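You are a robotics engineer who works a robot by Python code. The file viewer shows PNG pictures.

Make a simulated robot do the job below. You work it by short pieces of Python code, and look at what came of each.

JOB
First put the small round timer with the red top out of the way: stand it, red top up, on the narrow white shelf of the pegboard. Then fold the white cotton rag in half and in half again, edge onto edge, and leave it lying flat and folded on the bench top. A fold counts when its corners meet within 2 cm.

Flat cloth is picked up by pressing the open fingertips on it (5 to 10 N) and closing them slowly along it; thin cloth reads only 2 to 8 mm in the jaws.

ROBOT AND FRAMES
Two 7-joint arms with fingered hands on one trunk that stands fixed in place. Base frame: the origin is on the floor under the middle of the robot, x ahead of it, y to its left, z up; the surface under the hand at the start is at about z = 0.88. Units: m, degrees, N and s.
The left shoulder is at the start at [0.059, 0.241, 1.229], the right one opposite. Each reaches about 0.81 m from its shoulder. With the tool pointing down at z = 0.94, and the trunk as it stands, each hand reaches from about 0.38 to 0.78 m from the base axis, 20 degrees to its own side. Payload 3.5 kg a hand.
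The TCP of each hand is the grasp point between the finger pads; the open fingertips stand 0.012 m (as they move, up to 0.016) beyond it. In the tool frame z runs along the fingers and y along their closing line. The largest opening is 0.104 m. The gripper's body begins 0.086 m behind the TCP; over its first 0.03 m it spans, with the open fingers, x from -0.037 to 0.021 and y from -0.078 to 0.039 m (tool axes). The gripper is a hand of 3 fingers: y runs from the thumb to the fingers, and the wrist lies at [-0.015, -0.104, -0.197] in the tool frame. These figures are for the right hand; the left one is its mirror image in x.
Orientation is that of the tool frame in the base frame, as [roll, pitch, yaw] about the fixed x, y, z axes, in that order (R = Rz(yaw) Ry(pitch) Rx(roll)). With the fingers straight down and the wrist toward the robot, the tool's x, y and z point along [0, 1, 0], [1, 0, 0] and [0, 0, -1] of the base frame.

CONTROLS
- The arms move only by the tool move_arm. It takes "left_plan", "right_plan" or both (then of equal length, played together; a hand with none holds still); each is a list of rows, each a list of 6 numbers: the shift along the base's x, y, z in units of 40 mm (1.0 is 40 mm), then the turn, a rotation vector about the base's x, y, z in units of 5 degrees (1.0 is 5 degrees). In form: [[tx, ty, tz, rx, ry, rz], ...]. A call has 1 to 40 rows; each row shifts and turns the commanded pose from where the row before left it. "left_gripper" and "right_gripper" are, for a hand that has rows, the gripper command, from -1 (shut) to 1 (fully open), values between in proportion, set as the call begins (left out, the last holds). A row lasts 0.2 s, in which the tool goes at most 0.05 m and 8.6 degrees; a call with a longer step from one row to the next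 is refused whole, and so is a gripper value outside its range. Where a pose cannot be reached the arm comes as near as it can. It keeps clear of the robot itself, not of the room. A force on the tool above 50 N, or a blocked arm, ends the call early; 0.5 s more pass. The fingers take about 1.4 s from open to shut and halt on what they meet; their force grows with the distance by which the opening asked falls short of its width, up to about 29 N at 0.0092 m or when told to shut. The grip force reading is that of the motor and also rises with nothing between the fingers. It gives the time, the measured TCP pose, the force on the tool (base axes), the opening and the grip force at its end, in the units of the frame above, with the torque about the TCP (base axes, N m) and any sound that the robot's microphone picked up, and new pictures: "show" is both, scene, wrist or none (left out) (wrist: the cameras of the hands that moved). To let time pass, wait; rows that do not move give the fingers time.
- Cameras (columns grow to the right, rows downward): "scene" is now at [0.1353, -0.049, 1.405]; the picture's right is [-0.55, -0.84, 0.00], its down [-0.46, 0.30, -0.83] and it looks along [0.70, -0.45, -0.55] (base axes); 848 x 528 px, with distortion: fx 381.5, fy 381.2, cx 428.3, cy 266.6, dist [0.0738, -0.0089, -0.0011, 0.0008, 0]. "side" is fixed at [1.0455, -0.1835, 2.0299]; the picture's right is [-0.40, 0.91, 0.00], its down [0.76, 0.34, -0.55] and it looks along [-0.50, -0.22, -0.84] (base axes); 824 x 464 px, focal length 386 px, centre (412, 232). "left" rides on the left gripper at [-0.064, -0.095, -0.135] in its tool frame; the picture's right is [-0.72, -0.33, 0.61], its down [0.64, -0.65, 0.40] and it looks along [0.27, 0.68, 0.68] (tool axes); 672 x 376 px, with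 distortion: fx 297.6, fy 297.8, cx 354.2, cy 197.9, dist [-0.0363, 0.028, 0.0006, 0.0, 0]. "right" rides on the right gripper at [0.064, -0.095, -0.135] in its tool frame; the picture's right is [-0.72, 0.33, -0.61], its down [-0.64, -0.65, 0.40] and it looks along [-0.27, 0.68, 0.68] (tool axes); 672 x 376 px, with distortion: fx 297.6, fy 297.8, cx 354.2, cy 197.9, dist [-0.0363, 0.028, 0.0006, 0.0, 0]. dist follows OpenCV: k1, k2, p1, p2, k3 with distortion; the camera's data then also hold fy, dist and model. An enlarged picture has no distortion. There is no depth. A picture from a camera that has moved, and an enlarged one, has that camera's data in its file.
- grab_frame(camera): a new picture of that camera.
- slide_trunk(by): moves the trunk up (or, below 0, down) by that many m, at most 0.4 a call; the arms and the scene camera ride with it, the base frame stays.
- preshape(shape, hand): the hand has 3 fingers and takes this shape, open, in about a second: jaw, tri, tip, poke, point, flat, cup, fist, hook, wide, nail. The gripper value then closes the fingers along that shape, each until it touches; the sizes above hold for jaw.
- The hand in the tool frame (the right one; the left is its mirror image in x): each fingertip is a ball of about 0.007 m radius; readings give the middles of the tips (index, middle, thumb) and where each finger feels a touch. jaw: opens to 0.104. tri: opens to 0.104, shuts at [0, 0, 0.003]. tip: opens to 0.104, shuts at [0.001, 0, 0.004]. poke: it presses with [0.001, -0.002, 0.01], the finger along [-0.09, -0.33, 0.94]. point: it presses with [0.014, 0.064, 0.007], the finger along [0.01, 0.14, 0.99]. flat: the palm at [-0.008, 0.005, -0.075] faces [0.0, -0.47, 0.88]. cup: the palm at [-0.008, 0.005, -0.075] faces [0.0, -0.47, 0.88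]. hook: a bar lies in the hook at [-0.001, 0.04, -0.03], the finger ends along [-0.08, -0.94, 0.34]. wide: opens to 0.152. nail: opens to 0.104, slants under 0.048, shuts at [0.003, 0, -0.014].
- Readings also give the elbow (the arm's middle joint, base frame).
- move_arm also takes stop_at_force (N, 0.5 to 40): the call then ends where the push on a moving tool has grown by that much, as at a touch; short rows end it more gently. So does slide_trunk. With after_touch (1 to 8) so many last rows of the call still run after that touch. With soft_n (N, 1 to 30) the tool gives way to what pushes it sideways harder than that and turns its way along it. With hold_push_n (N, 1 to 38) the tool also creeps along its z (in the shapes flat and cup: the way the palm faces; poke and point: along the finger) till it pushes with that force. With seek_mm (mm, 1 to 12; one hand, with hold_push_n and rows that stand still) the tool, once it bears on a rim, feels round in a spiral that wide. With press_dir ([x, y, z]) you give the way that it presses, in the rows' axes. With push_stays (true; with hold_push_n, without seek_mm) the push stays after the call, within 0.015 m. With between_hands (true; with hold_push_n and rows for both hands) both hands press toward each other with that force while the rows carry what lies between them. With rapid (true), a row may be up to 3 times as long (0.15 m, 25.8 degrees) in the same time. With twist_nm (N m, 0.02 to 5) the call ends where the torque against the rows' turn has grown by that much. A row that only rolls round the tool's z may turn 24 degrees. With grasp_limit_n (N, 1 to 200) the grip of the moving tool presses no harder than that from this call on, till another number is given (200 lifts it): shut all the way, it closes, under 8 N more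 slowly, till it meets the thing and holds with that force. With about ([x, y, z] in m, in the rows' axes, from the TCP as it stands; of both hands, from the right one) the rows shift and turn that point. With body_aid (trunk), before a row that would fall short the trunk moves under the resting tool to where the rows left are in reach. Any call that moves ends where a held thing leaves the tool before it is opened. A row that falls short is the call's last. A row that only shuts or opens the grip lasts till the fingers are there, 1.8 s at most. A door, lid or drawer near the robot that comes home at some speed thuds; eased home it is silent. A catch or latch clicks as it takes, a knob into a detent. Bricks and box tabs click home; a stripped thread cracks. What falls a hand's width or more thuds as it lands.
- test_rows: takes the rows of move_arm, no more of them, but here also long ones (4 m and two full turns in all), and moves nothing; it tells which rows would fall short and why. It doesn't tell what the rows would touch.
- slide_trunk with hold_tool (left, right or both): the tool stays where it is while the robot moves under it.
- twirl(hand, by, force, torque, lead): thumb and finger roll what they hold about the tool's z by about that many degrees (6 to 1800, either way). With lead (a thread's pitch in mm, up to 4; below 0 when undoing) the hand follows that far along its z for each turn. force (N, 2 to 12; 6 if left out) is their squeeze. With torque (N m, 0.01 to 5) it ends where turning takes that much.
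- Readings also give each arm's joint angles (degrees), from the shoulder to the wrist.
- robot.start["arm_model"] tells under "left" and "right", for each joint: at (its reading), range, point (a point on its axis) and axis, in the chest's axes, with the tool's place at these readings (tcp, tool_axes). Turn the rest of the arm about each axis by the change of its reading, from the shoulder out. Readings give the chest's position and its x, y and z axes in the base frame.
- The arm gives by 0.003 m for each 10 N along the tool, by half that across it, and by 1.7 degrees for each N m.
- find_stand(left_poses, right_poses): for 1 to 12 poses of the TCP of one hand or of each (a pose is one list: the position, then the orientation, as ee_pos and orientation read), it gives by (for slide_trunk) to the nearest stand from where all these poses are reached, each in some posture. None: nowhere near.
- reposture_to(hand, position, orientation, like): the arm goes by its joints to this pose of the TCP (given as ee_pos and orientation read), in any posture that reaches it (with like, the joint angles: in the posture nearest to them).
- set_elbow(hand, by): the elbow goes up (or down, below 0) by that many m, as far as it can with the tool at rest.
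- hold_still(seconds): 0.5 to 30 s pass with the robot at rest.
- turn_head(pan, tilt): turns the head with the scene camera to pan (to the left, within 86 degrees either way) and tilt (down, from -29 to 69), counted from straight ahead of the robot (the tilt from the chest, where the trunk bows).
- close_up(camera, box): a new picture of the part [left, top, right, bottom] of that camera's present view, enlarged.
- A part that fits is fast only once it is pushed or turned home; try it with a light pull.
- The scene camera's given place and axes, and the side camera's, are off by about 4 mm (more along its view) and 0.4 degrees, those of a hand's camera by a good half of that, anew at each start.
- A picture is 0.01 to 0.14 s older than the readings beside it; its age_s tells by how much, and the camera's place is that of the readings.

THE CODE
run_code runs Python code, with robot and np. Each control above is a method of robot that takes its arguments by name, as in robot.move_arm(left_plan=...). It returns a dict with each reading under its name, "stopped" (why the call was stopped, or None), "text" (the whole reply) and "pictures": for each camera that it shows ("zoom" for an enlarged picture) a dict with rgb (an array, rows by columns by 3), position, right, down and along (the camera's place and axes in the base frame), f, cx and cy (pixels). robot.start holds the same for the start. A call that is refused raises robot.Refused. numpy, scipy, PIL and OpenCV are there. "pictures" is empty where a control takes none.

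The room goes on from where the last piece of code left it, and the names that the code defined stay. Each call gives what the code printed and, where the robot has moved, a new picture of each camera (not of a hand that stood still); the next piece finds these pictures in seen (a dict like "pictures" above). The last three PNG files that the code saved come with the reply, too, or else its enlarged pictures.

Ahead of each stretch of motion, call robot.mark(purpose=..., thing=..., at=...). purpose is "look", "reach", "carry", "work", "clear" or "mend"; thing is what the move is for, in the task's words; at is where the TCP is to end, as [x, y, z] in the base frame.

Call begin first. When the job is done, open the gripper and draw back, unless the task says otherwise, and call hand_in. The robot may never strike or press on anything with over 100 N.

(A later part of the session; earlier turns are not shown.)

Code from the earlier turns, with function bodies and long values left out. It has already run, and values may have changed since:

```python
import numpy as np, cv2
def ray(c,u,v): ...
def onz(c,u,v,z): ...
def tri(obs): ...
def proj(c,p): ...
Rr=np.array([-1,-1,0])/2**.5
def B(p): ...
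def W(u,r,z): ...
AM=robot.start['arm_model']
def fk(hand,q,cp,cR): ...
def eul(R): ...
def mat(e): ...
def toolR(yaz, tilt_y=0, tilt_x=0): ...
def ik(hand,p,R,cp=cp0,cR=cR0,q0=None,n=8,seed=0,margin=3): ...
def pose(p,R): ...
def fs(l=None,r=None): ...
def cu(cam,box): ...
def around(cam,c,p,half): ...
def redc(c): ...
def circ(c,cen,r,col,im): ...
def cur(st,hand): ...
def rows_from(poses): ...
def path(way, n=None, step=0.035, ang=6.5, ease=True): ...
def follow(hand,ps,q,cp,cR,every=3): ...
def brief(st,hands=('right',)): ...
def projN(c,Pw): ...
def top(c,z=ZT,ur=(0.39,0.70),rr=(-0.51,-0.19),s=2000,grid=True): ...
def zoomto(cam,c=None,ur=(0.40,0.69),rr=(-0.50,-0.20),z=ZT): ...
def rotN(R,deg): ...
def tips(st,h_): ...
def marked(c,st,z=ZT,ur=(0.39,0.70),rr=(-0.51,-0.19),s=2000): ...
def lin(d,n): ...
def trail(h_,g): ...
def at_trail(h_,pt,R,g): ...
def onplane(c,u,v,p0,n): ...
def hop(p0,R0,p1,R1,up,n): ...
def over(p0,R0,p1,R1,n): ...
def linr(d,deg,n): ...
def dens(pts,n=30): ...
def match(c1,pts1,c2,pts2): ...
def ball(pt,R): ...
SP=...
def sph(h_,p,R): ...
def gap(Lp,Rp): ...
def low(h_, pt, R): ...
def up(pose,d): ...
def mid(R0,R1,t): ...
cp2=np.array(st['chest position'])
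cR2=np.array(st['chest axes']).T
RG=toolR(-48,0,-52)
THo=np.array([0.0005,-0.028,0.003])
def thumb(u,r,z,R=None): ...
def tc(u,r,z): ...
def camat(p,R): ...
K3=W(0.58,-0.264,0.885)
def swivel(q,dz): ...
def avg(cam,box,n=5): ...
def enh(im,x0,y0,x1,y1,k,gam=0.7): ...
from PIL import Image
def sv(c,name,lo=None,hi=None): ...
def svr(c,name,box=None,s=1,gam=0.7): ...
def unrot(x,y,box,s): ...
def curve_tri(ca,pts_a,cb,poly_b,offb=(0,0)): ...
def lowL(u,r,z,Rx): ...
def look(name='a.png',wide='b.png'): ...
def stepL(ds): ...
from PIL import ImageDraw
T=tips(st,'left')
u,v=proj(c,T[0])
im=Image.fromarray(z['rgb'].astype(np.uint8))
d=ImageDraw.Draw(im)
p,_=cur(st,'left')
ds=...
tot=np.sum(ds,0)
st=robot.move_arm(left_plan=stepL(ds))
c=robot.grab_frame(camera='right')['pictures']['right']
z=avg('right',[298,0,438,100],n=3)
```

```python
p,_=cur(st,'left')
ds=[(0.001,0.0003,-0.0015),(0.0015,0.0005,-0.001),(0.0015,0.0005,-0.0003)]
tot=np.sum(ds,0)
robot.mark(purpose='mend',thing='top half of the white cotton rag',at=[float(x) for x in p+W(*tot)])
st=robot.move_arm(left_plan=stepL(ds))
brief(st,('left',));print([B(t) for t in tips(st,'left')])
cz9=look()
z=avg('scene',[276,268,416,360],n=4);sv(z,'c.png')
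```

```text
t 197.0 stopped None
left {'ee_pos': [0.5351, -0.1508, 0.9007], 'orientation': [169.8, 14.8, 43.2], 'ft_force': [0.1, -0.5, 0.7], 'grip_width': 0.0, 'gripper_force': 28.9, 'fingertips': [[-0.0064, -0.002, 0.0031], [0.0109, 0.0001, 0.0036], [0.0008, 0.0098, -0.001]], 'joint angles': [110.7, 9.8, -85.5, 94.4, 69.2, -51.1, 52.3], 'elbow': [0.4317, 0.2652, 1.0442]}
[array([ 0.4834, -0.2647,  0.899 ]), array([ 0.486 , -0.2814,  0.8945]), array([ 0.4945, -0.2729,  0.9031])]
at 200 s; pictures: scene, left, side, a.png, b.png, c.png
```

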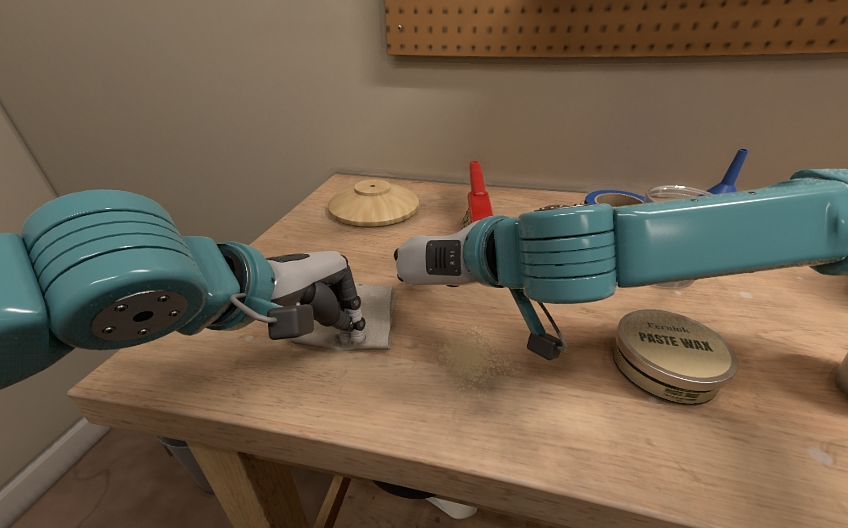

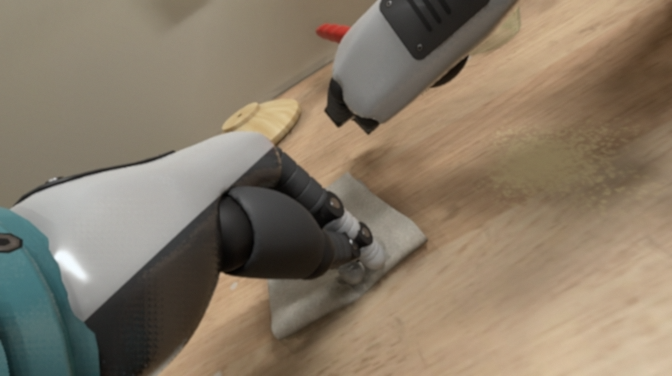

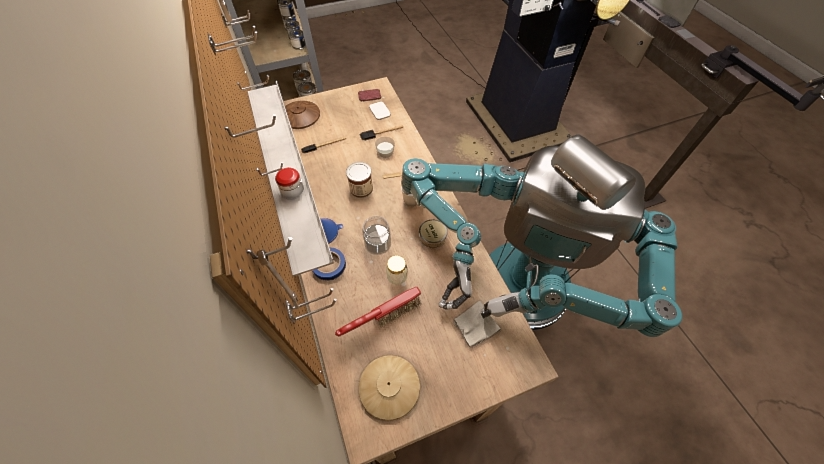

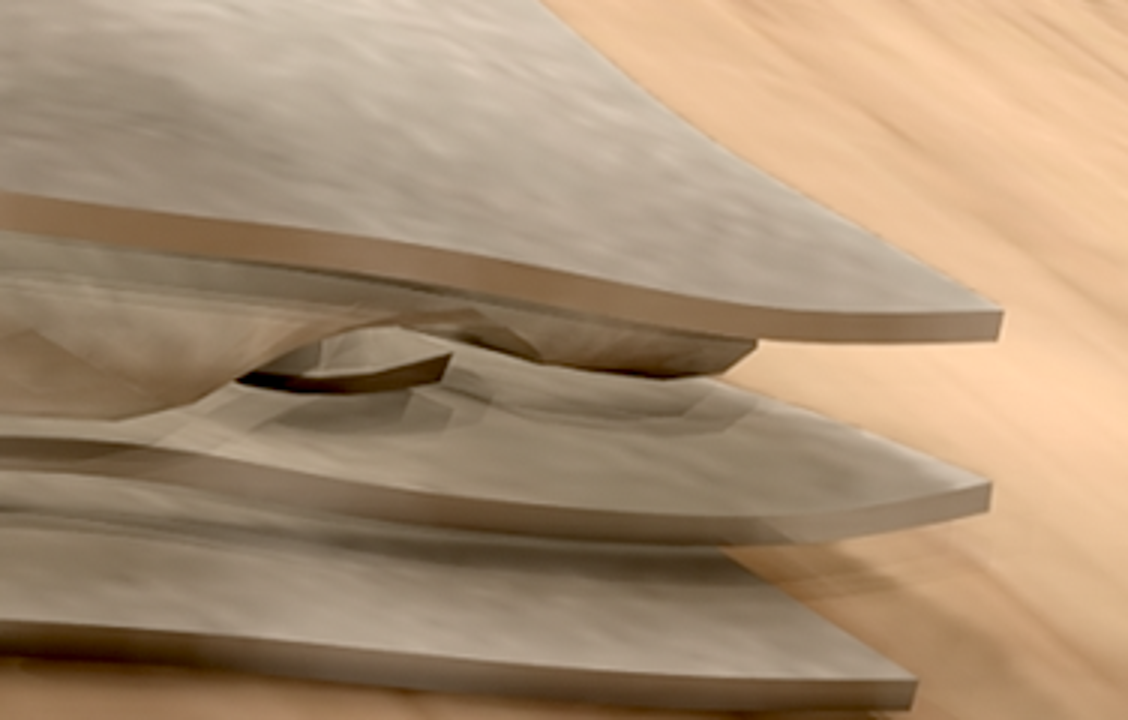

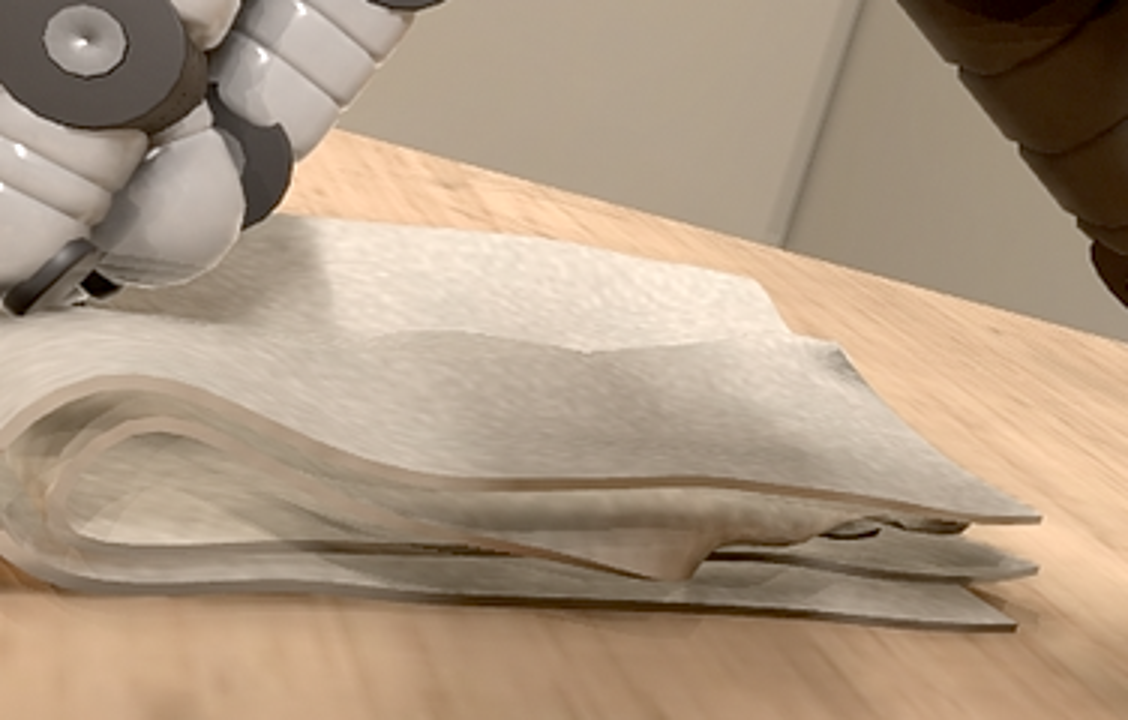

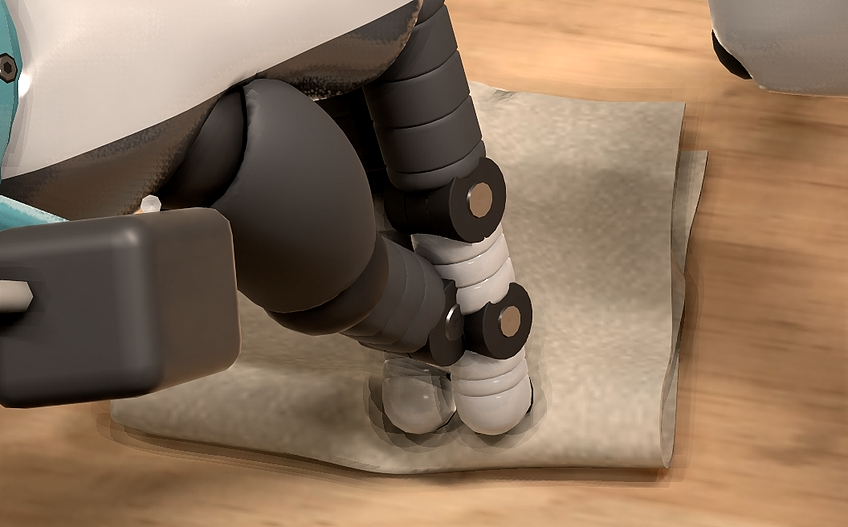

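```python
print(THo,np.round([B(RG[:,i]) for i in range(3)],2))
print({k:v for k,v in st.items() if 'chest' in k or 'trunk' in k},cp2)
OB=dict(brush=(0.655,-0.146,0.025,0.935),brush2=(0.70,-0.17,0.025,0.935),jar=(0.699,-0.049,0.035,0.967),wax=(0.536,0.060,0.055,0.909),cup=(0.542,0.243,0.04,0.94),glass=(0.723,0.094,0.05,0.986))
def clear(hand,p,R,pts):
    S=[(c,r) for c,r in zip(sph(hand,p,R),SP[:,3])]+[(pts[3]+(pts[5]-pts[3])*t,0.052+0.01*(1-t)) for t in np.linspace(0,1,8)]
    out={}
    for k,(u,r,rad,zt) in OB.items():
        out[k]=round(min(np.hypot(max(0,np.hypot(*(B(c)[:2]-[u,r]))-rad),max(0,c[2]-zt))-rr_ for c,rr_ in S),3)
    out['bench']=round(min(c[2]-rr_-0.8795 for c,rr_ in S[13:]),3)
    return out
q=st['right_joint angles']
TH=np.array([0,-0.02,0.006])
for psi,phi in ((45,35),(35,35),(25,35),(35,42),(45,42)):
    R=toolR(psi,0,-phi)
    for pt in ((0.497,-0.215,0.891),(0.545,-0.275,0.892),(0.59,-0.235,0.895)):
        p=W(*pt)-R@TH;e,qq=ik('right',p,R,cp2,cR2,q0=np.array(q),margin=0)[0];pts=fk('right',qq,cp2,cR2)[2]
        print(psi,phi,pt,round(e,1),qq.round(0),'elb',B(pts[3]).round(3),'wr',B(pts[5]).round(3),{k:float(v) for k,v in clear('right',p,R,pts).items() if v<0.04})
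```

```text
[ 0.0005 -0.028   0.003 ] [[ 0.05 -1.    0.  ]
 [ 0.61  0.03  0.79]
 [ 0.79  0.04 -0.62]]
{'trunk travel left (down, up)': [-0.125, 0.629], 'chest position': [0.1103, -0.0002, 1.0318], 'chest axes': [[0.9515, 0.0, -0.3076], [0.0, 1.0, 0.0001], [0.3076, 0.0, 0.9515]]} [0.1108 0.0003 1.0301]
45 35 (0.497, -0.215, 0.891) 0.0 [ 121.   85. -107.  136.   67.  -15.   22.] elb [0.511 0.25  1.028] wr [ 0.512 -0.029  1.009] {'cup': 0.025, 'bench': 0.016}
45 35 (0.545, -0.275, 0.892) 0.0 [ 116.   72. -102.  119.   80.  -13.   11.] elb [0.543 0.189 1.035] wr [ 0.56  -0.089  1.01 ] {'cup': 0.034, 'bench': 0.017}
45 35 (0.59, -0.235, 0.895) 0.0 [ 99.  78. -82. 114. 116. -20. -29.] elb [0.529 0.22  1.014] wr [ 0.605 -0.049  1.013] {'brush': 0.029, 'jar': 0.02, 'cup': 0.012, 'bench': 0.02}
35 35 (0.497, -0.215, 0.891) 0.0 [ 116.   85. -102.  142.   33.  -27.   59.] elb [0.512 0.248 1.026] wr [ 0.48  -0.029  1.009] {'cup': 0.023, 'bench': 0.016}
35 35 (0.545, -0.275, 0.892) 0.0 [107.  72. -92. 126.  40. -24.  52.] elb [0.543 0.19  1.022] wr [ 0.528 -0.089  1.01 ] {'cup': 0.021, 'bench': 0.017}
35 35 (0.59, -0.235, 0.895) 0.0 [ 119.   79. -104.  121.   67.  -15.   24.] elb [0.526 0.226 1.033] wr [ 0.573 -0.049  1.013] {'brush': 0.038, 'cup': 0.031, 'bench': 0.02}
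25 35 (0.497, -0.215, 0.891) 12.6 [ 89.  81. -73. 144.  29. -40.  65.] elb [0.52  0.235 1.008] wr [ 0.465 -0.039  1.012] {'cup': 0.006, 'bench': 0.016}
25 35 (0.545, -0.275, 0.892) 0.0 [ 99.  70. -83. 131.  26. -40.  66.] elb [0.546 0.18  1.007] wr [ 0.496 -0.095  1.01 ] {'cup': 0.009, 'bench': 0.017}
25 35 (0.59, -0.235, 0.895) 0.0 [109.  79. -94. 127.  35. -28.  58.] elb [0.527 0.224 1.024] wr [ 0.541 -0.055  1.013] {'cup': 0.022, 'bench': 0.02}
35 42 (0.497, -0.215, 0.891) 0.0 [ 112.   87. -104.  143.    6.  -22.   79.] elb [0.504 0.26  1.02 ] wr [ 0.477 -0.017  0.986] {'wax': 0.029, 'cup': 0.015, 'bench': 0.015}
35 42 (0.545, -0.275, 0.892) 0.0 [ 94.  74. -82. 128.  20. -20.  66.] elb [0.537 0.203 1.001] wr [ 0.525 -0.077  0.987] {'wax': 0.027, 'cup': -0.001, 'bench': 0.016}
35 42 (0.59, -0.235, 0.895) 0.0 [106.  82. -95. 122.  41.  -7.  46.] elb [0.519 0.237 1.019] wr [ 0.57  -0.037  0.99 ] {'brush': 0.031, 'wax': 0.032, 'cup': 0.015, 'bench': 0.019}
45 42 (0.497, -0.215, 0.891) 0.0 [ 114.   88. -106.  136.   42.   -6.   42.] elb [0.503 0.261 1.021] wr [ 0.512 -0.016  0.986] {'wax': 0.026, 'cup': 0.015, 'bench': 0.015}
45 42 (0.545, -0.275, 0.892) 0.0 [ 114.   74. -105.  121.   56.   -3.   31.] elb [0.539 0.2   1.029] wr [ 0.56  -0.076  0.987] {'brush': 0.037, 'wax': 0.035, 'cup': 0.027, 'bench': 0.016}
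45 42 (0.59, -0.235, 0.895) 0.0 [ 80.  80. -65. 114. 132. -15. -49.] elb [0.522 0.231 0.997] wr [ 0.605 -0.036  0.99 ] {'brush': 0.021, 'jar': 0.009, 'wax': 0.027, 'cup': -0.005, 'bench': 0.019}
at 200 s; pictures: none, as the robot has not moved
```

```python
RH=toolR(-47,-20,-10);RS=toolR(36,0,-36)
pl,Rl=cur(st,'left');pr,Rr_=cur(st,'right')
def thR(u,r,z,R=RS,th=TH): return (W(u,r,z)-R@th,R)
n=14
wl=path([(pl,Rl),(pl+W(0.002,-0.002,0.022),Rl),lowL(0.515,-0.325,0.925,RH),lowL(0.525,-0.335,0.907,RH)],n=n)
wr=path([(pr,Rr_),(W(0.56,-0.205,0.935),mid(Rr_,RS,0.5)),thR(0.498,-0.213,0.897)],n=n)
print([gap(a,b)[0] for a,b in zip(wl,wr)])
o=follow('right',wr,q,cp2,cR2,every=2)
print([{k:float(v) for k,v in clear('right',*w_,x[1]).items() if v<0.03} for w_,x in zip(wr,o)])
print([gap(wl[-1],thR(*pt))[0] for pt in ((0.497,-0.255,0.891),(0.53,-0.28,0.893),(0.55,-0.28,0.893))])
rl,rr=rows_from(wl),rows_from(wr);print(np.abs(np.array(rr)).max(0))
print(robot.test_rows(left_plan=rl,right_plan=rr)['text'])
```

```text
[0.0241, 0.0244, 0.0254, 0.0275, 0.0316, 0.036, 0.042, 0.0493, 0.0571, 0.0636, 0.0674, 0.0684, 0.0707, 0.0722, 0.0725]
0 0.0 [ 125.   72. -105.  138.   32.  -61.    9.] elb [ 0.247 -0.518  1.052] wr [ 0.389 -0.277  1.04 ]
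2 0.0 [ 126.   74. -103.  139.   37.  -58.   11.] elb [ 0.235 -0.523  1.051] wr [ 0.384 -0.286  1.05 ]
4 0.0 [ 127.   78. -101.  139.   44.  -53.   14.] elb [ 0.218 -0.529  1.048] wr [ 0.377 -0.299  1.061]
6 0.0 [ 127.   81. -100.  140.   49.  -47.   18.] elb [ 0.203 -0.533  1.044] wr [ 0.372 -0.311  1.064]
8 0.0 [ 126.   83. -100.  140.   52.  -41.   24.] elb [ 0.191 -0.537  1.039] wr [ 0.367 -0.32   1.06 ]
10 0.0 [ 124.   85. -101.  141.   51.  -35.   32.] elb [ 0.183 -0.538  1.034] wr [ 0.364 -0.325  1.048]
12 0.0 [ 121.   86. -102.  141.   44.  -28.   45.] elb [ 0.179 -0.539  1.029] wr [ 0.361 -0.326  1.027]
14 0.0 [ 117.   86. -103.  142.   35.  -24.   56.] elb [ 0.181 -0.539  1.026] wr [ 0.36  -0.324  1.012]
[{}, {}, {}, {}, {}, {}, {}, {}, {}, {}, {}, {'cup': 0.029}, {'cup': 0.027}, {'cup': 0.025, 'bench': 0.025}, {'cup': 0.024, 'bench': 0.022}]
[0.0318, 0.0047, 0.002]
[0.1662 0.2565 0.1226 1.0113 0.2753 0.0184]
every row is in reach
left fingertips at the last pose, as now bent (base frame): [[0.595, -0.145, 0.914], [0.609, -0.135, 0.906], [0.61, -0.147, 0.916]]
right fingertips at the last pose, as now bent (base frame): [[0.513, -0.186, 0.912], [0.522, -0.199, 0.913], [0.514, -0.195, 0.911]]
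at 202 s; pictures: scene, side
```

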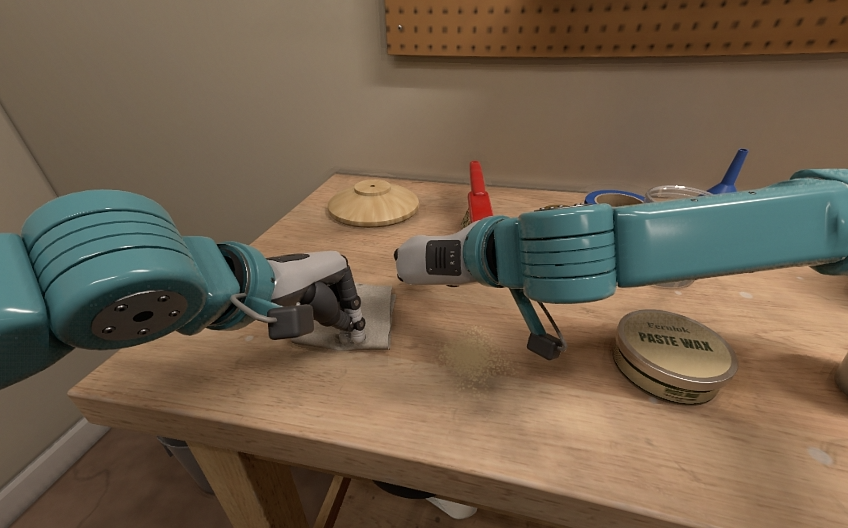

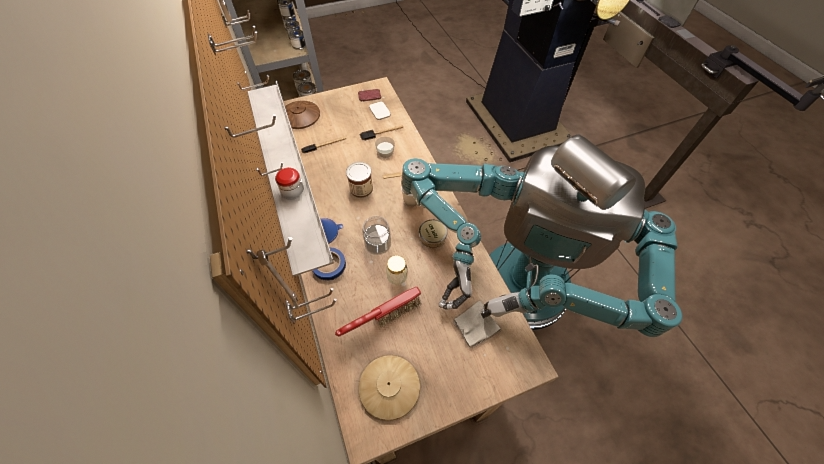

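```python
ql=np.array(st['left_joint angles'])
SPo=SP.copy()
def gapo(Lp,Rp,op=0.014):
    a_=sph('left',*Lp);s=SP[:,:3].copy();s[:12,1]+=op*np.tile([1,0.9,0.75,0.6,0.3,0],2);b_=Rp[0]+s@Rp[1].T
    return round(float((np.linalg.norm(a_[:,None]-b_[None],axis=2)-SP[:,3][:,None]-SP[:,3][None]).min()),3)
for az in (-47,-35,-25):
  for ty in (-25,-35,-42):
    Rx=toolR(az,ty,-10);P=lowL(0.52,-0.342,0.895,Rx)
    e,qq=ik('left',*P,cp2,cR2,q0=ql,margin=0)[0];pts=fk('left',qq,cp2,cR2)[2]
    print(az,ty,round(e,1),qq.round(0),pts[3].round(2),round(float((sph('left',*P)[13:,2]-SP[13:,3]).min()),3),[gapo(P,thR(*pt)) for pt in ((0.497,-0.252,0.891),(0.525,-0.27,0.893),(0.548,-0.277,0.893))])
print(AM['left']['range'])
```

```text
-47 -25 0.0 [103.  10. -77.  76.  86. -49.  28.] [0.43 0.26 1.01] 0.9 [0.036, 0.016, 0.01]
-47 -35 0.0 [100.  10. -73.  72.  95. -48.  23.] [0.43 0.27 0.99] 0.901 [0.037, 0.017, 0.014]
-47 -42 0.0 [ 97.  10. -70.  70. 100. -49.  19.] [0.43 0.27 0.97] 0.901 [0.038, 0.018, 0.017]
-35 -25 0.0 [107.  12. -83.  84.  72. -47.  54.] [0.43 0.27 1.02] 0.9 [0.035, 0.017, 0.014]
-35 -35 0.0 [103.  14. -80.  83.  78. -43.  51.] [0.43 0.29 1.  ] 0.901 [0.037, 0.018, 0.017]
-35 -42 0.0 [ 99.  15. -77.  82.  82. -40.  48.] [0.43 0.29 0.98] 0.901 [0.039, 0.019, 0.019]
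-25 -25 0.0 [108.  11. -83.  89.  59. -53.  73.] [0.43 0.27 1.02] 0.9 [0.028, 0.019, 0.016]
-25 -35 0.0 [102.  14. -80.  89.  60. -47.  73.] [0.43 0.29 1.  ] 0.901 [0.034, 0.019, 0.018]
-25 -42 0.0 [ 98.  16. -76.  90.  61. -44.  72.] [0.42 0.3  0.98] 0.901 [0.036, 0.02, 0.018]
[[-66.0, 170.0], [-23.0, 147.0], [-147.0, 147.0], [2.0, 144.0], [-164.0, 164.0], [-115.0, 115.0], [-172.0, 172.0]]
at 202 s; pictures: none, as the robot has not moved
```

```python
RH=toolR(-38,-32,-10)
wl=path([(pl,Rl),(pl+W(0.002,-0.002,0.022),Rl),lowL(0.512,-0.328,0.925,mid(Rl,RH,0.8)),lowL(0.52,-0.340,0.908,RH)],n=n)
print([gap(a,b)[0] for a,b in zip(wl,wr)])
rl=rows_from(wl)
robot.mark(purpose='mend',thing='tucked inner corner of the white cotton rag',at=[float(x) for x in wr[-1][0]])
st=robot.move_arm(left_plan=rl,right_plan=rr,right_gripper=-0.52)
brief(st,('left','right'));print([B(t) for t in tips(st,'left')],[B(t) for t in tips(st,'right')])
c=robot.grab_frame(camera='right')['pictures']['right'];print(B(c['position']),proj(c,W(0.498,-0.24,0.89)),proj(c,K3))
u,v=proj(c,W(0.52,-0.24,0.89));z=avg('right',[u-120,v-68,u+120,v+68],n=3);sv(z,'a.png')
z=avg('scene',[296,268,456,368],n=3);sv(z,'b.png')
```

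```text
[0.0241, 0.0242, 0.0248, 0.0274, 0.0342, 0.0401, 0.0462, 0.0517, 0.0581, 0.0646, 0.0667, 0.0693, 0.073, 0.0772, 0.0785]
t 205.5 stopped None
left {'ee_pos': [0.6054, -0.1339, 0.9174], 'orientation': [169.8, 31.9, 51.9], 'ft_force': [-0.3, 0.5, -0.9], 'grip_width': 0.0, 'gripper_force': 28.9, 'fingertips': [[-0.0056, -0.0043, 0.0011], [0.0136, -0.0001, 0.0022], [0.0035, 0.0103, -0.0025]], 'joint angles': [104.7, 12.4, -78.9, 80.8, 81.1, -45.2, 45.2], 'elbow': [0.43, 0.2787, 1.0162]}
right {'ee_pos': [0.5125, -0.1955, 0.9143], 'orientation': [144.0, -0.2, 125.7], 'ft_force': [0.6, -0.3, -0.7], 'grip_width': 0.0242, 'gripper_force': 0.1, 'fingertips': [[0.0059, 0.0188, 0.0035], [-0.0109, 0.0201, 0.0037], [0.0007, -0.0217, 0.0027]], 'joint angles': [113.2, 86.1, -98.6, 142.0, 35.5, -24.7, 55.8], 'elbow': [0.1779, -0.5411, 1.026]}
[array([ 0.5194, -0.3272,  0.9188]), array([ 0.5218, -0.3438,  0.9084]), array([ 0.5318, -0.3398,  0.9192])] [array([ 0.4976, -0.2421,  0.9225]), array([ 0.5144, -0.2406,  0.9231]), array([ 0.4973, -0.2085,  0.8994])]
[ 0.4116 -0.0801  0.9693] [311.6024 266.8842] [379.7372 301.3661]
at 206 s; pictures: scene, right, left, side, a.png, b.png
```

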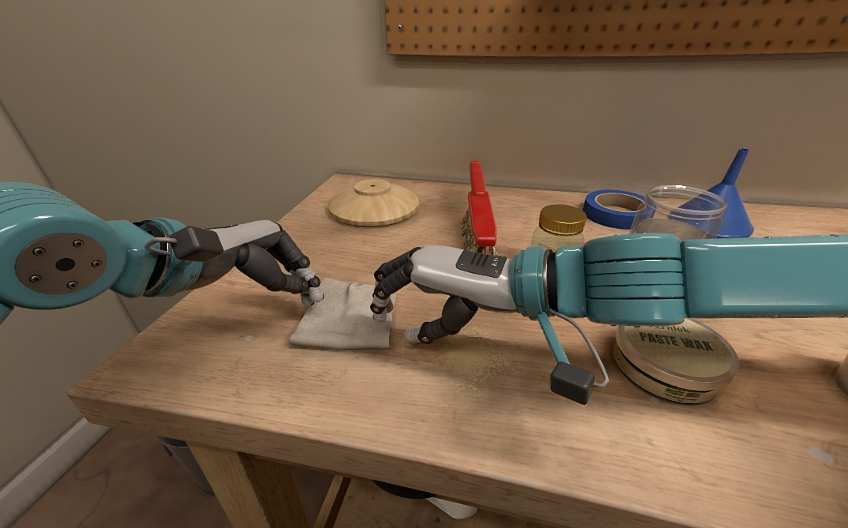

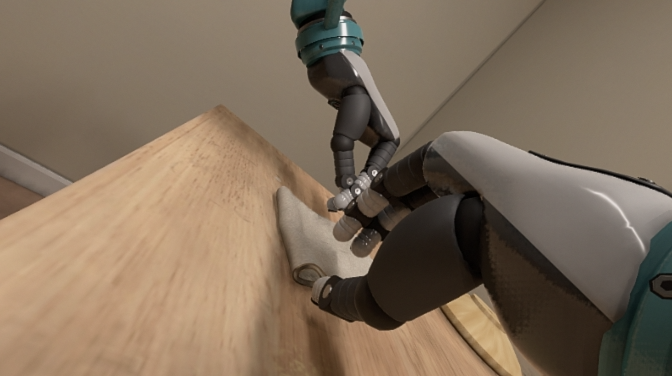

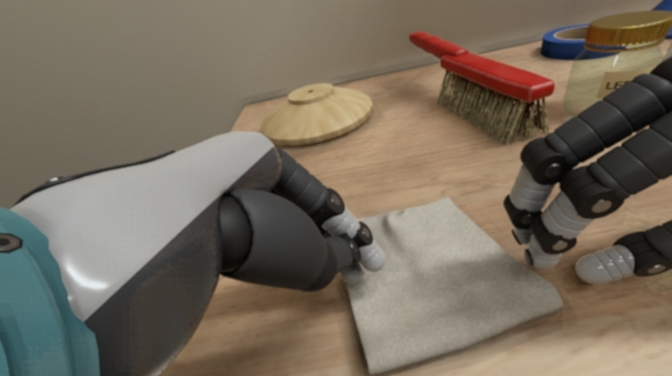

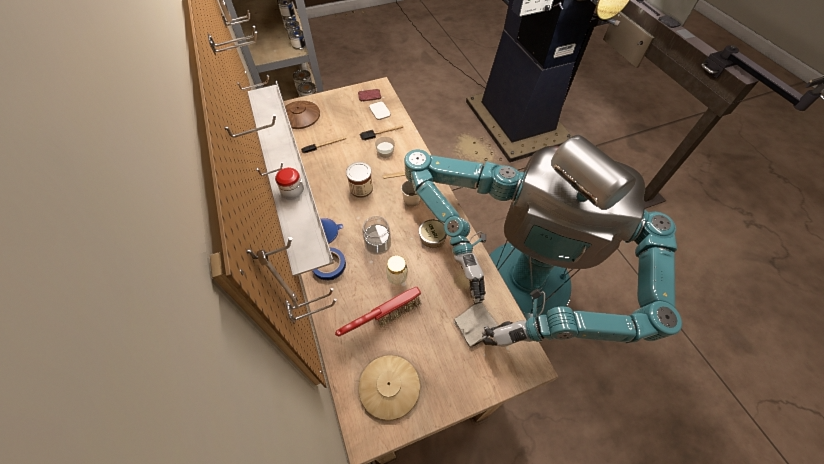

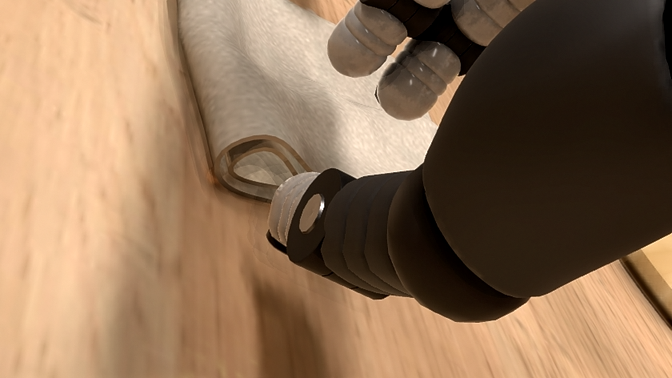

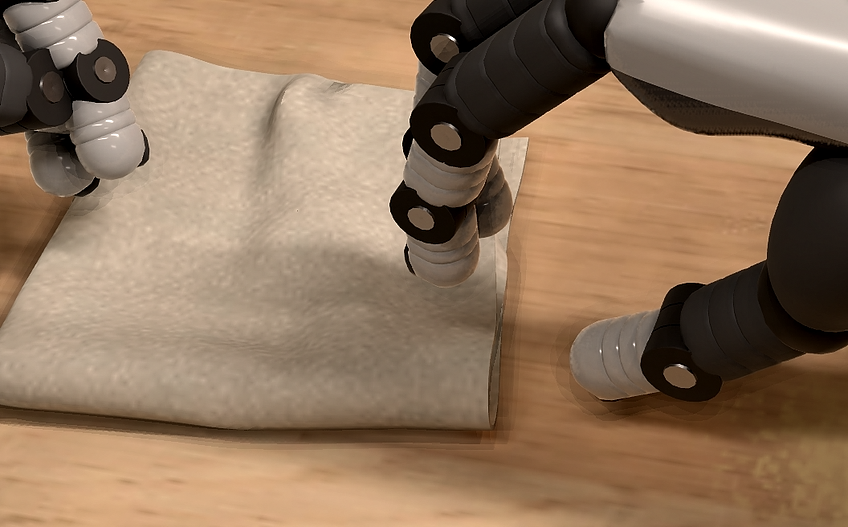

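```python
c=robot.grab_frame(camera='right')['pictures']['right'];zr=avg('right',[270,245,370,315],n=4)
c=robot.grab_frame(camera='left')['pictures']['left'];zl=avg('left',[510,235,660,330],n=4)
zs=avg('scene',[365,310,445,360],n=4)
def draw(z,name,pts=(),balls=()):
    a=z['rgb'].astype(float);im=Image.fromarray((np.clip(a/np.percentile(a,99.7),0,1)**0.75*255).astype(np.uint8));d=ImageDraw.Draw(im)
    for t_ in balls:
        a,b=proj(z,t_);r=z['f']*0.007/np.linalg.norm(t_-z['position']);d.ellipse([a-r,b-r,a+r,b+r],outline='red')
    for t_ in pts:
        a,b=proj(z,t_);d.ellipse([a-2,b-2,a+2,b+2],fill='blue')
    im.save(name)
T=tips(st,'right');G=[W(u_,-0.238,z_) for u_ in (0.48,0.49,0.50,0.51) for z_ in (0.88,0.89,0.90)]
draw(zr,'a.png',G,T);draw(zl,'b.png',G,T);draw(zs,'c.png',G,T)
```

```text
at 206 s; pictures: a.png, b.png, c.png
```

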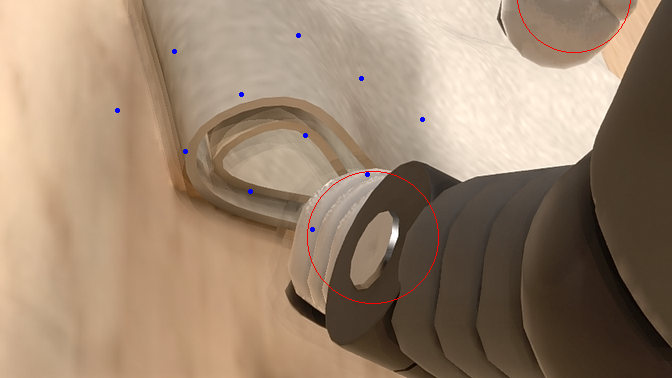

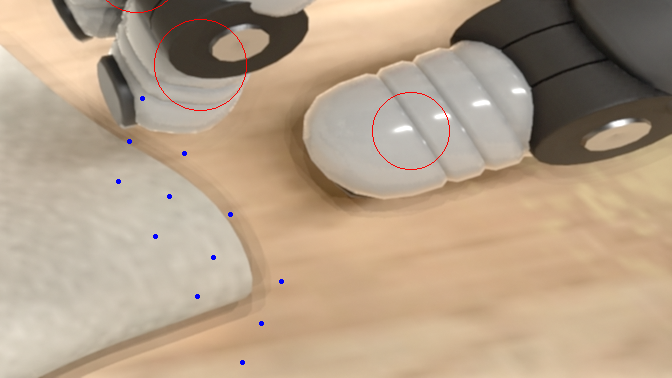

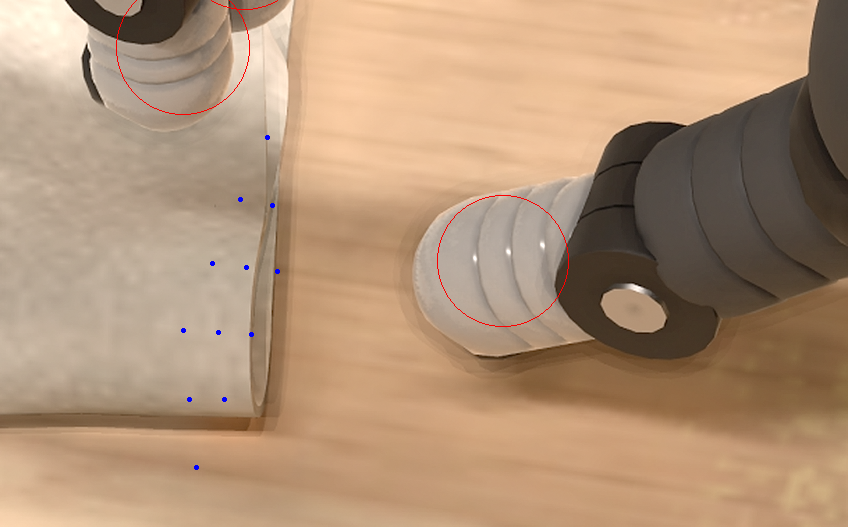

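```python
p_,e=tri([(zr,190,150),(zl,251,280),(zs,259,415)]);print('nose',B(p_),e)
p_,e=tri([(zr,190,150),(zl,251,280)]);print('nose r+l',B(p_),e)
p_,e=tri([(zr,360,238),(zl,358,138),(zs,490,275)]);print('thumb',B(p_),e,B(T[2]))
p_,e=tri([(zl,358,138),(zs,490,275)]);print('thumb l+s',B(p_),e)
def onR(c,u,v,r):
    o,d=ray(c,u,v);return o+d*(r-B(o)[1])/(d@Rr)
for r_ in (-0.232,-0.236):
  print(r_,{k:np.round(B(onR(zr,*x,r_))[[0,2]],4).tolist() for k,x in dict(nose=(188,165),crest=(295,102),in_nose=(219,160),in_top=(295,127),in_bot=(262,193),bot=(255,218),in_front=(335,168)).items()})
```

```text
nose [ 0.4876 -0.2326  0.8834] [0.0002, 0.0015, 0.0016]
nose r+l [ 0.4881 -0.2324  0.884 ] [0.0007, 0.0007]
thumb [ 0.4994 -0.2119  0.8957] [0.0011, 0.001, 0.0015] [ 0.4973 -0.2085  0.8994]
thumb l+s [ 0.5014 -0.211   0.8932] [0.0001, 0.0001]
-0.232 {'nose': [0.4884, 0.8822], 'crest': [0.4926, 0.8958], 'in_nose': [0.4908, 0.8847], 'in_top': [0.4948, 0.8932], 'in_bot': [0.4979, 0.884], 'bot': [0.4995, 0.8808], 'in_front': [0.5025, 0.8915]}
-0.236 {'nose': [0.4904, 0.8799], 'crest': [0.4947, 0.8938], 'in_nose': [0.4929, 0.8825], 'in_top': [0.497, 0.8912], 'in_bot': [0.5001, 0.8817], 'bot': [0.5019, 0.8785], 'in_front': [0.5049, 0.8895]}
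at 206 s; pictures: none, as the robot has not moved
```

```python
p_,e=tri([(zr,377,250),(zl,612,135),(zs,633,308)]);print('joint face',B(p_),e)
p,_=cur(st,'left')
robot.mark(purpose='mend',thing='white cotton rag (hold it down)',at=[float(x) for x in p+W(0,0.003,-0.015)])
st=robot.move_arm(left_plan=stepL([(0,0.002,-0.006),(0,0.001,-0.005),(0,0,-0.002),(0,0,0),(0,0,0),(0,0,0)]),hold_push_n=4,press_dir=[0,0,-1],push_stays=True)
brief(st,('left','right'));print([B(t) for t in tips(st,'left')])
def look3(pts=()):
    T=tips(st,'right');o=[]
    for cam,w_,h_,nm in (('right',60,36,'a.png'),('left',95,55,'b.png'),('scene',60,37,'c.png')):
        c=robot.grab_frame(camera=cam)['pictures'][cam];u,v=proj(c,T[2]+W(0.004,-0.012,0));H,Wd=c['rgb'].shape[:2]
        u=np.clip(u,w_,Wd-w_);v=np.clip(v,h_,H-h_)
        z=avg(cam,[u-w_,v-h_,u+w_,v+h_],n=3);draw(z,nm,pts);o.append(z)
    return o
zr,zl,zs=look3()
```

```text
joint face [ 0.4876 -0.1926  0.9063] [0.001, 0.0004, 0.0009]
t 207.6 stopped None
left {'ee_pos': [0.6029, -0.136, 0.8974], 'orientation': [169.7, 31.8, 51.9], 'ft_force': [0.8, -0.4, 4.8], 'mean force': [0.12, 0.23, 1.95], 'grip_width': 0.0, 'gripper_force': 28.9, 'fingertips': [[-0.0067, -0.0034, 0.0014], [0.0112, -0.0048, 0.0013], [0.003, 0.0122, -0.002]], 'joint angles': [102.7, 12.4, -79.8, 81.3, 78.9, -43.5, 45.8], 'elbow': [0.4287, 0.2786, 1.0016]}
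right {'ee_pos': [0.5123, -0.1955, 0.9144], 'orientation': [144.0, -0.1, 125.7], 'ft_force': [-1.3, -0.3, -0.4], 'mean force': [0.21, 0.13, -0.29], 'grip_width': 0.0242, 'gripper_force': 0.0, 'fingertips': [[0.0059, 0.0188, 0.0035], [-0.0109, 0.0201, 0.0037], [0.0007, -0.0217, 0.0027]], 'joint angles': [113.2, 86.0, -98.6, 142.1, 35.5, -24.8, 55.8], 'elbow': [0.1779, -0.5411, 1.026]}
[array([ 0.5202, -0.3231,  0.8992]), array([ 0.517 , -0.3379,  0.8897]), array([ 0.5335, -0.3362,  0.8993])]
at 210 s; pictures: scene, left, side, a.png, b.png, c.png
```

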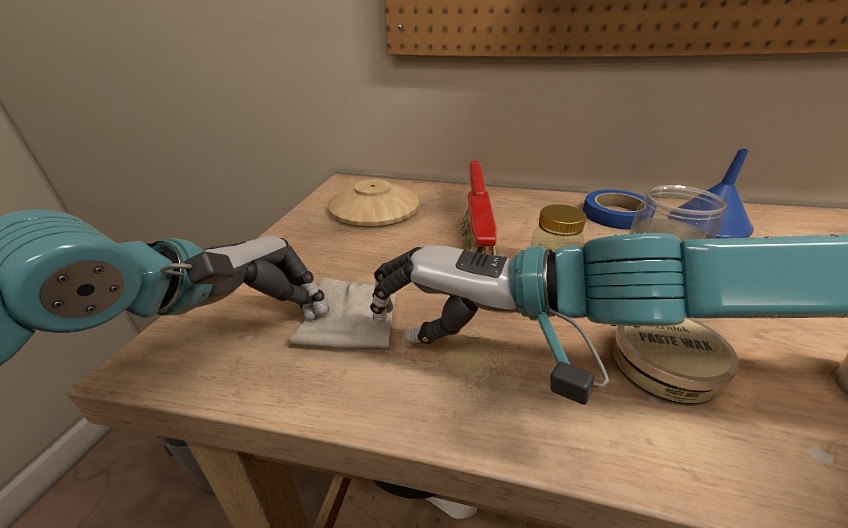

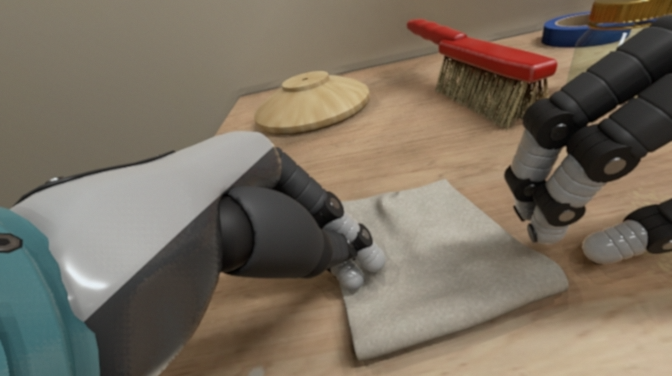

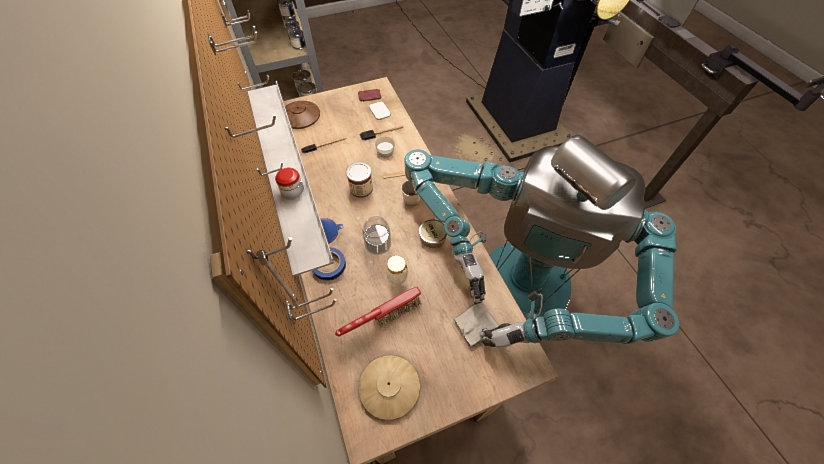

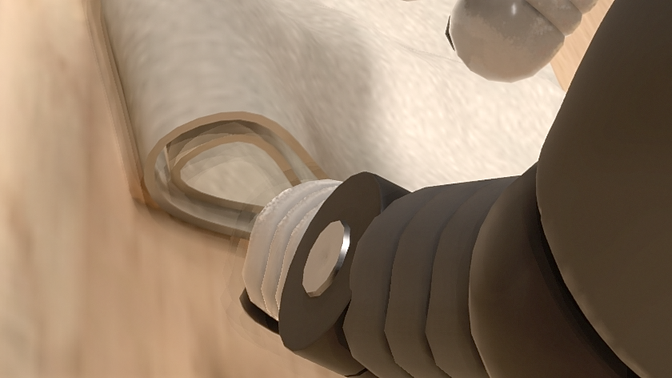

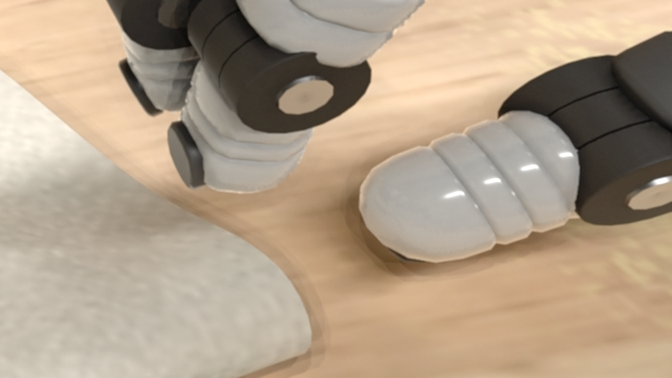

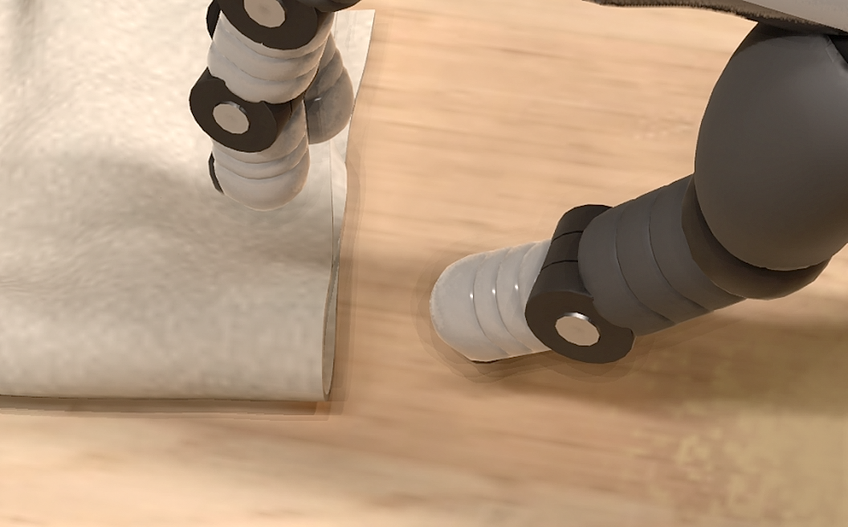

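```python
pr,Rr_=cur(st,'right');TV=Rr_.T@(W(0.4994,-0.2119,0.8957)-pr);print(TV)
R30=toolR(36,0,-29)
w1=path([(pr,Rr_),thR(0.4978,-0.218,0.8915,R30,TV)],n=4)
w2=[thR(0.4978,-0.218,z_,R30,TV) for z_ in (0.8895,0.888,0.8865,0.885)]
robot.mark(purpose='mend',thing='tucked inner corner of the white cotton rag',at=[float(x) for x in w2[1][0]])
st=robot.move_arm(right_plan=rows_from(w1+w2),stop_at_force=2.0)
brief(st,('left','right'));pr,Rr_=cur(st,'right');print(B(pr+Rr_@TV),[B(t) for t in tips(st,'right')])
zr,zl,zs=look3()
```

```text
[-0.0009 -0.0208  0.008 ]
t 212.1 stopped stopped in row 8 (right hand): the force on the tool changed by as much as was asked; the commanded pose now lies on the row's line, as far along as the tool got
left {'ee_pos': [0.6029, -0.1359, 0.8975], 'orientation': [169.7, 31.8, 51.9], 'ft_force': [0.3, -0.7, 3.2], 'grip_width': 0.0, 'gripper_force': 28.9, 'fingertips': [[-0.0067, -0.0034, 0.0014], [0.0112, -0.0048, 0.0013], [0.003, 0.0122, -0.002]], 'joint angles': [102.9, 12.4, -79.7, 81.4, 78.9, -43.7, 45.9], 'elbow': [0.4278, 0.2771, 1.0052]}
right {'ee_pos': [0.5154, -0.187, 0.9016], 'orientation': [151.1, -0.2, 126.3], 'ft_force': [-0.3, 1.0, 0.3], 'grip_width': 0.0243, 'gripper_force': 0.0, 'fingertips': [[0.0059, 0.0188, 0.0035], [-0.0109, 0.0201, 0.0037], [-0.0001, -0.0196, 0.0027]], 'joint angles': [122.0, 80.7, -104.7, 139.7, 47.7, -30.7, 48.5], 'elbow': [0.2048, -0.5362, 1.0376]}
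["stopped in row 8 (right hand): the force on the tool changed by as much as was asked; the commanded pose now lies on the row's line, as far along as the tool got"]
[ 0.4953 -0.2179  0.8845] [array([ 0.4936, -0.251 ,  0.9076]), array([ 0.5104, -0.2497,  0.908 ]), array([ 0.4943, -0.2165,  0.8898])]
at 214 s; pictures: scene, right, side, a.png, b.png, c.png
```

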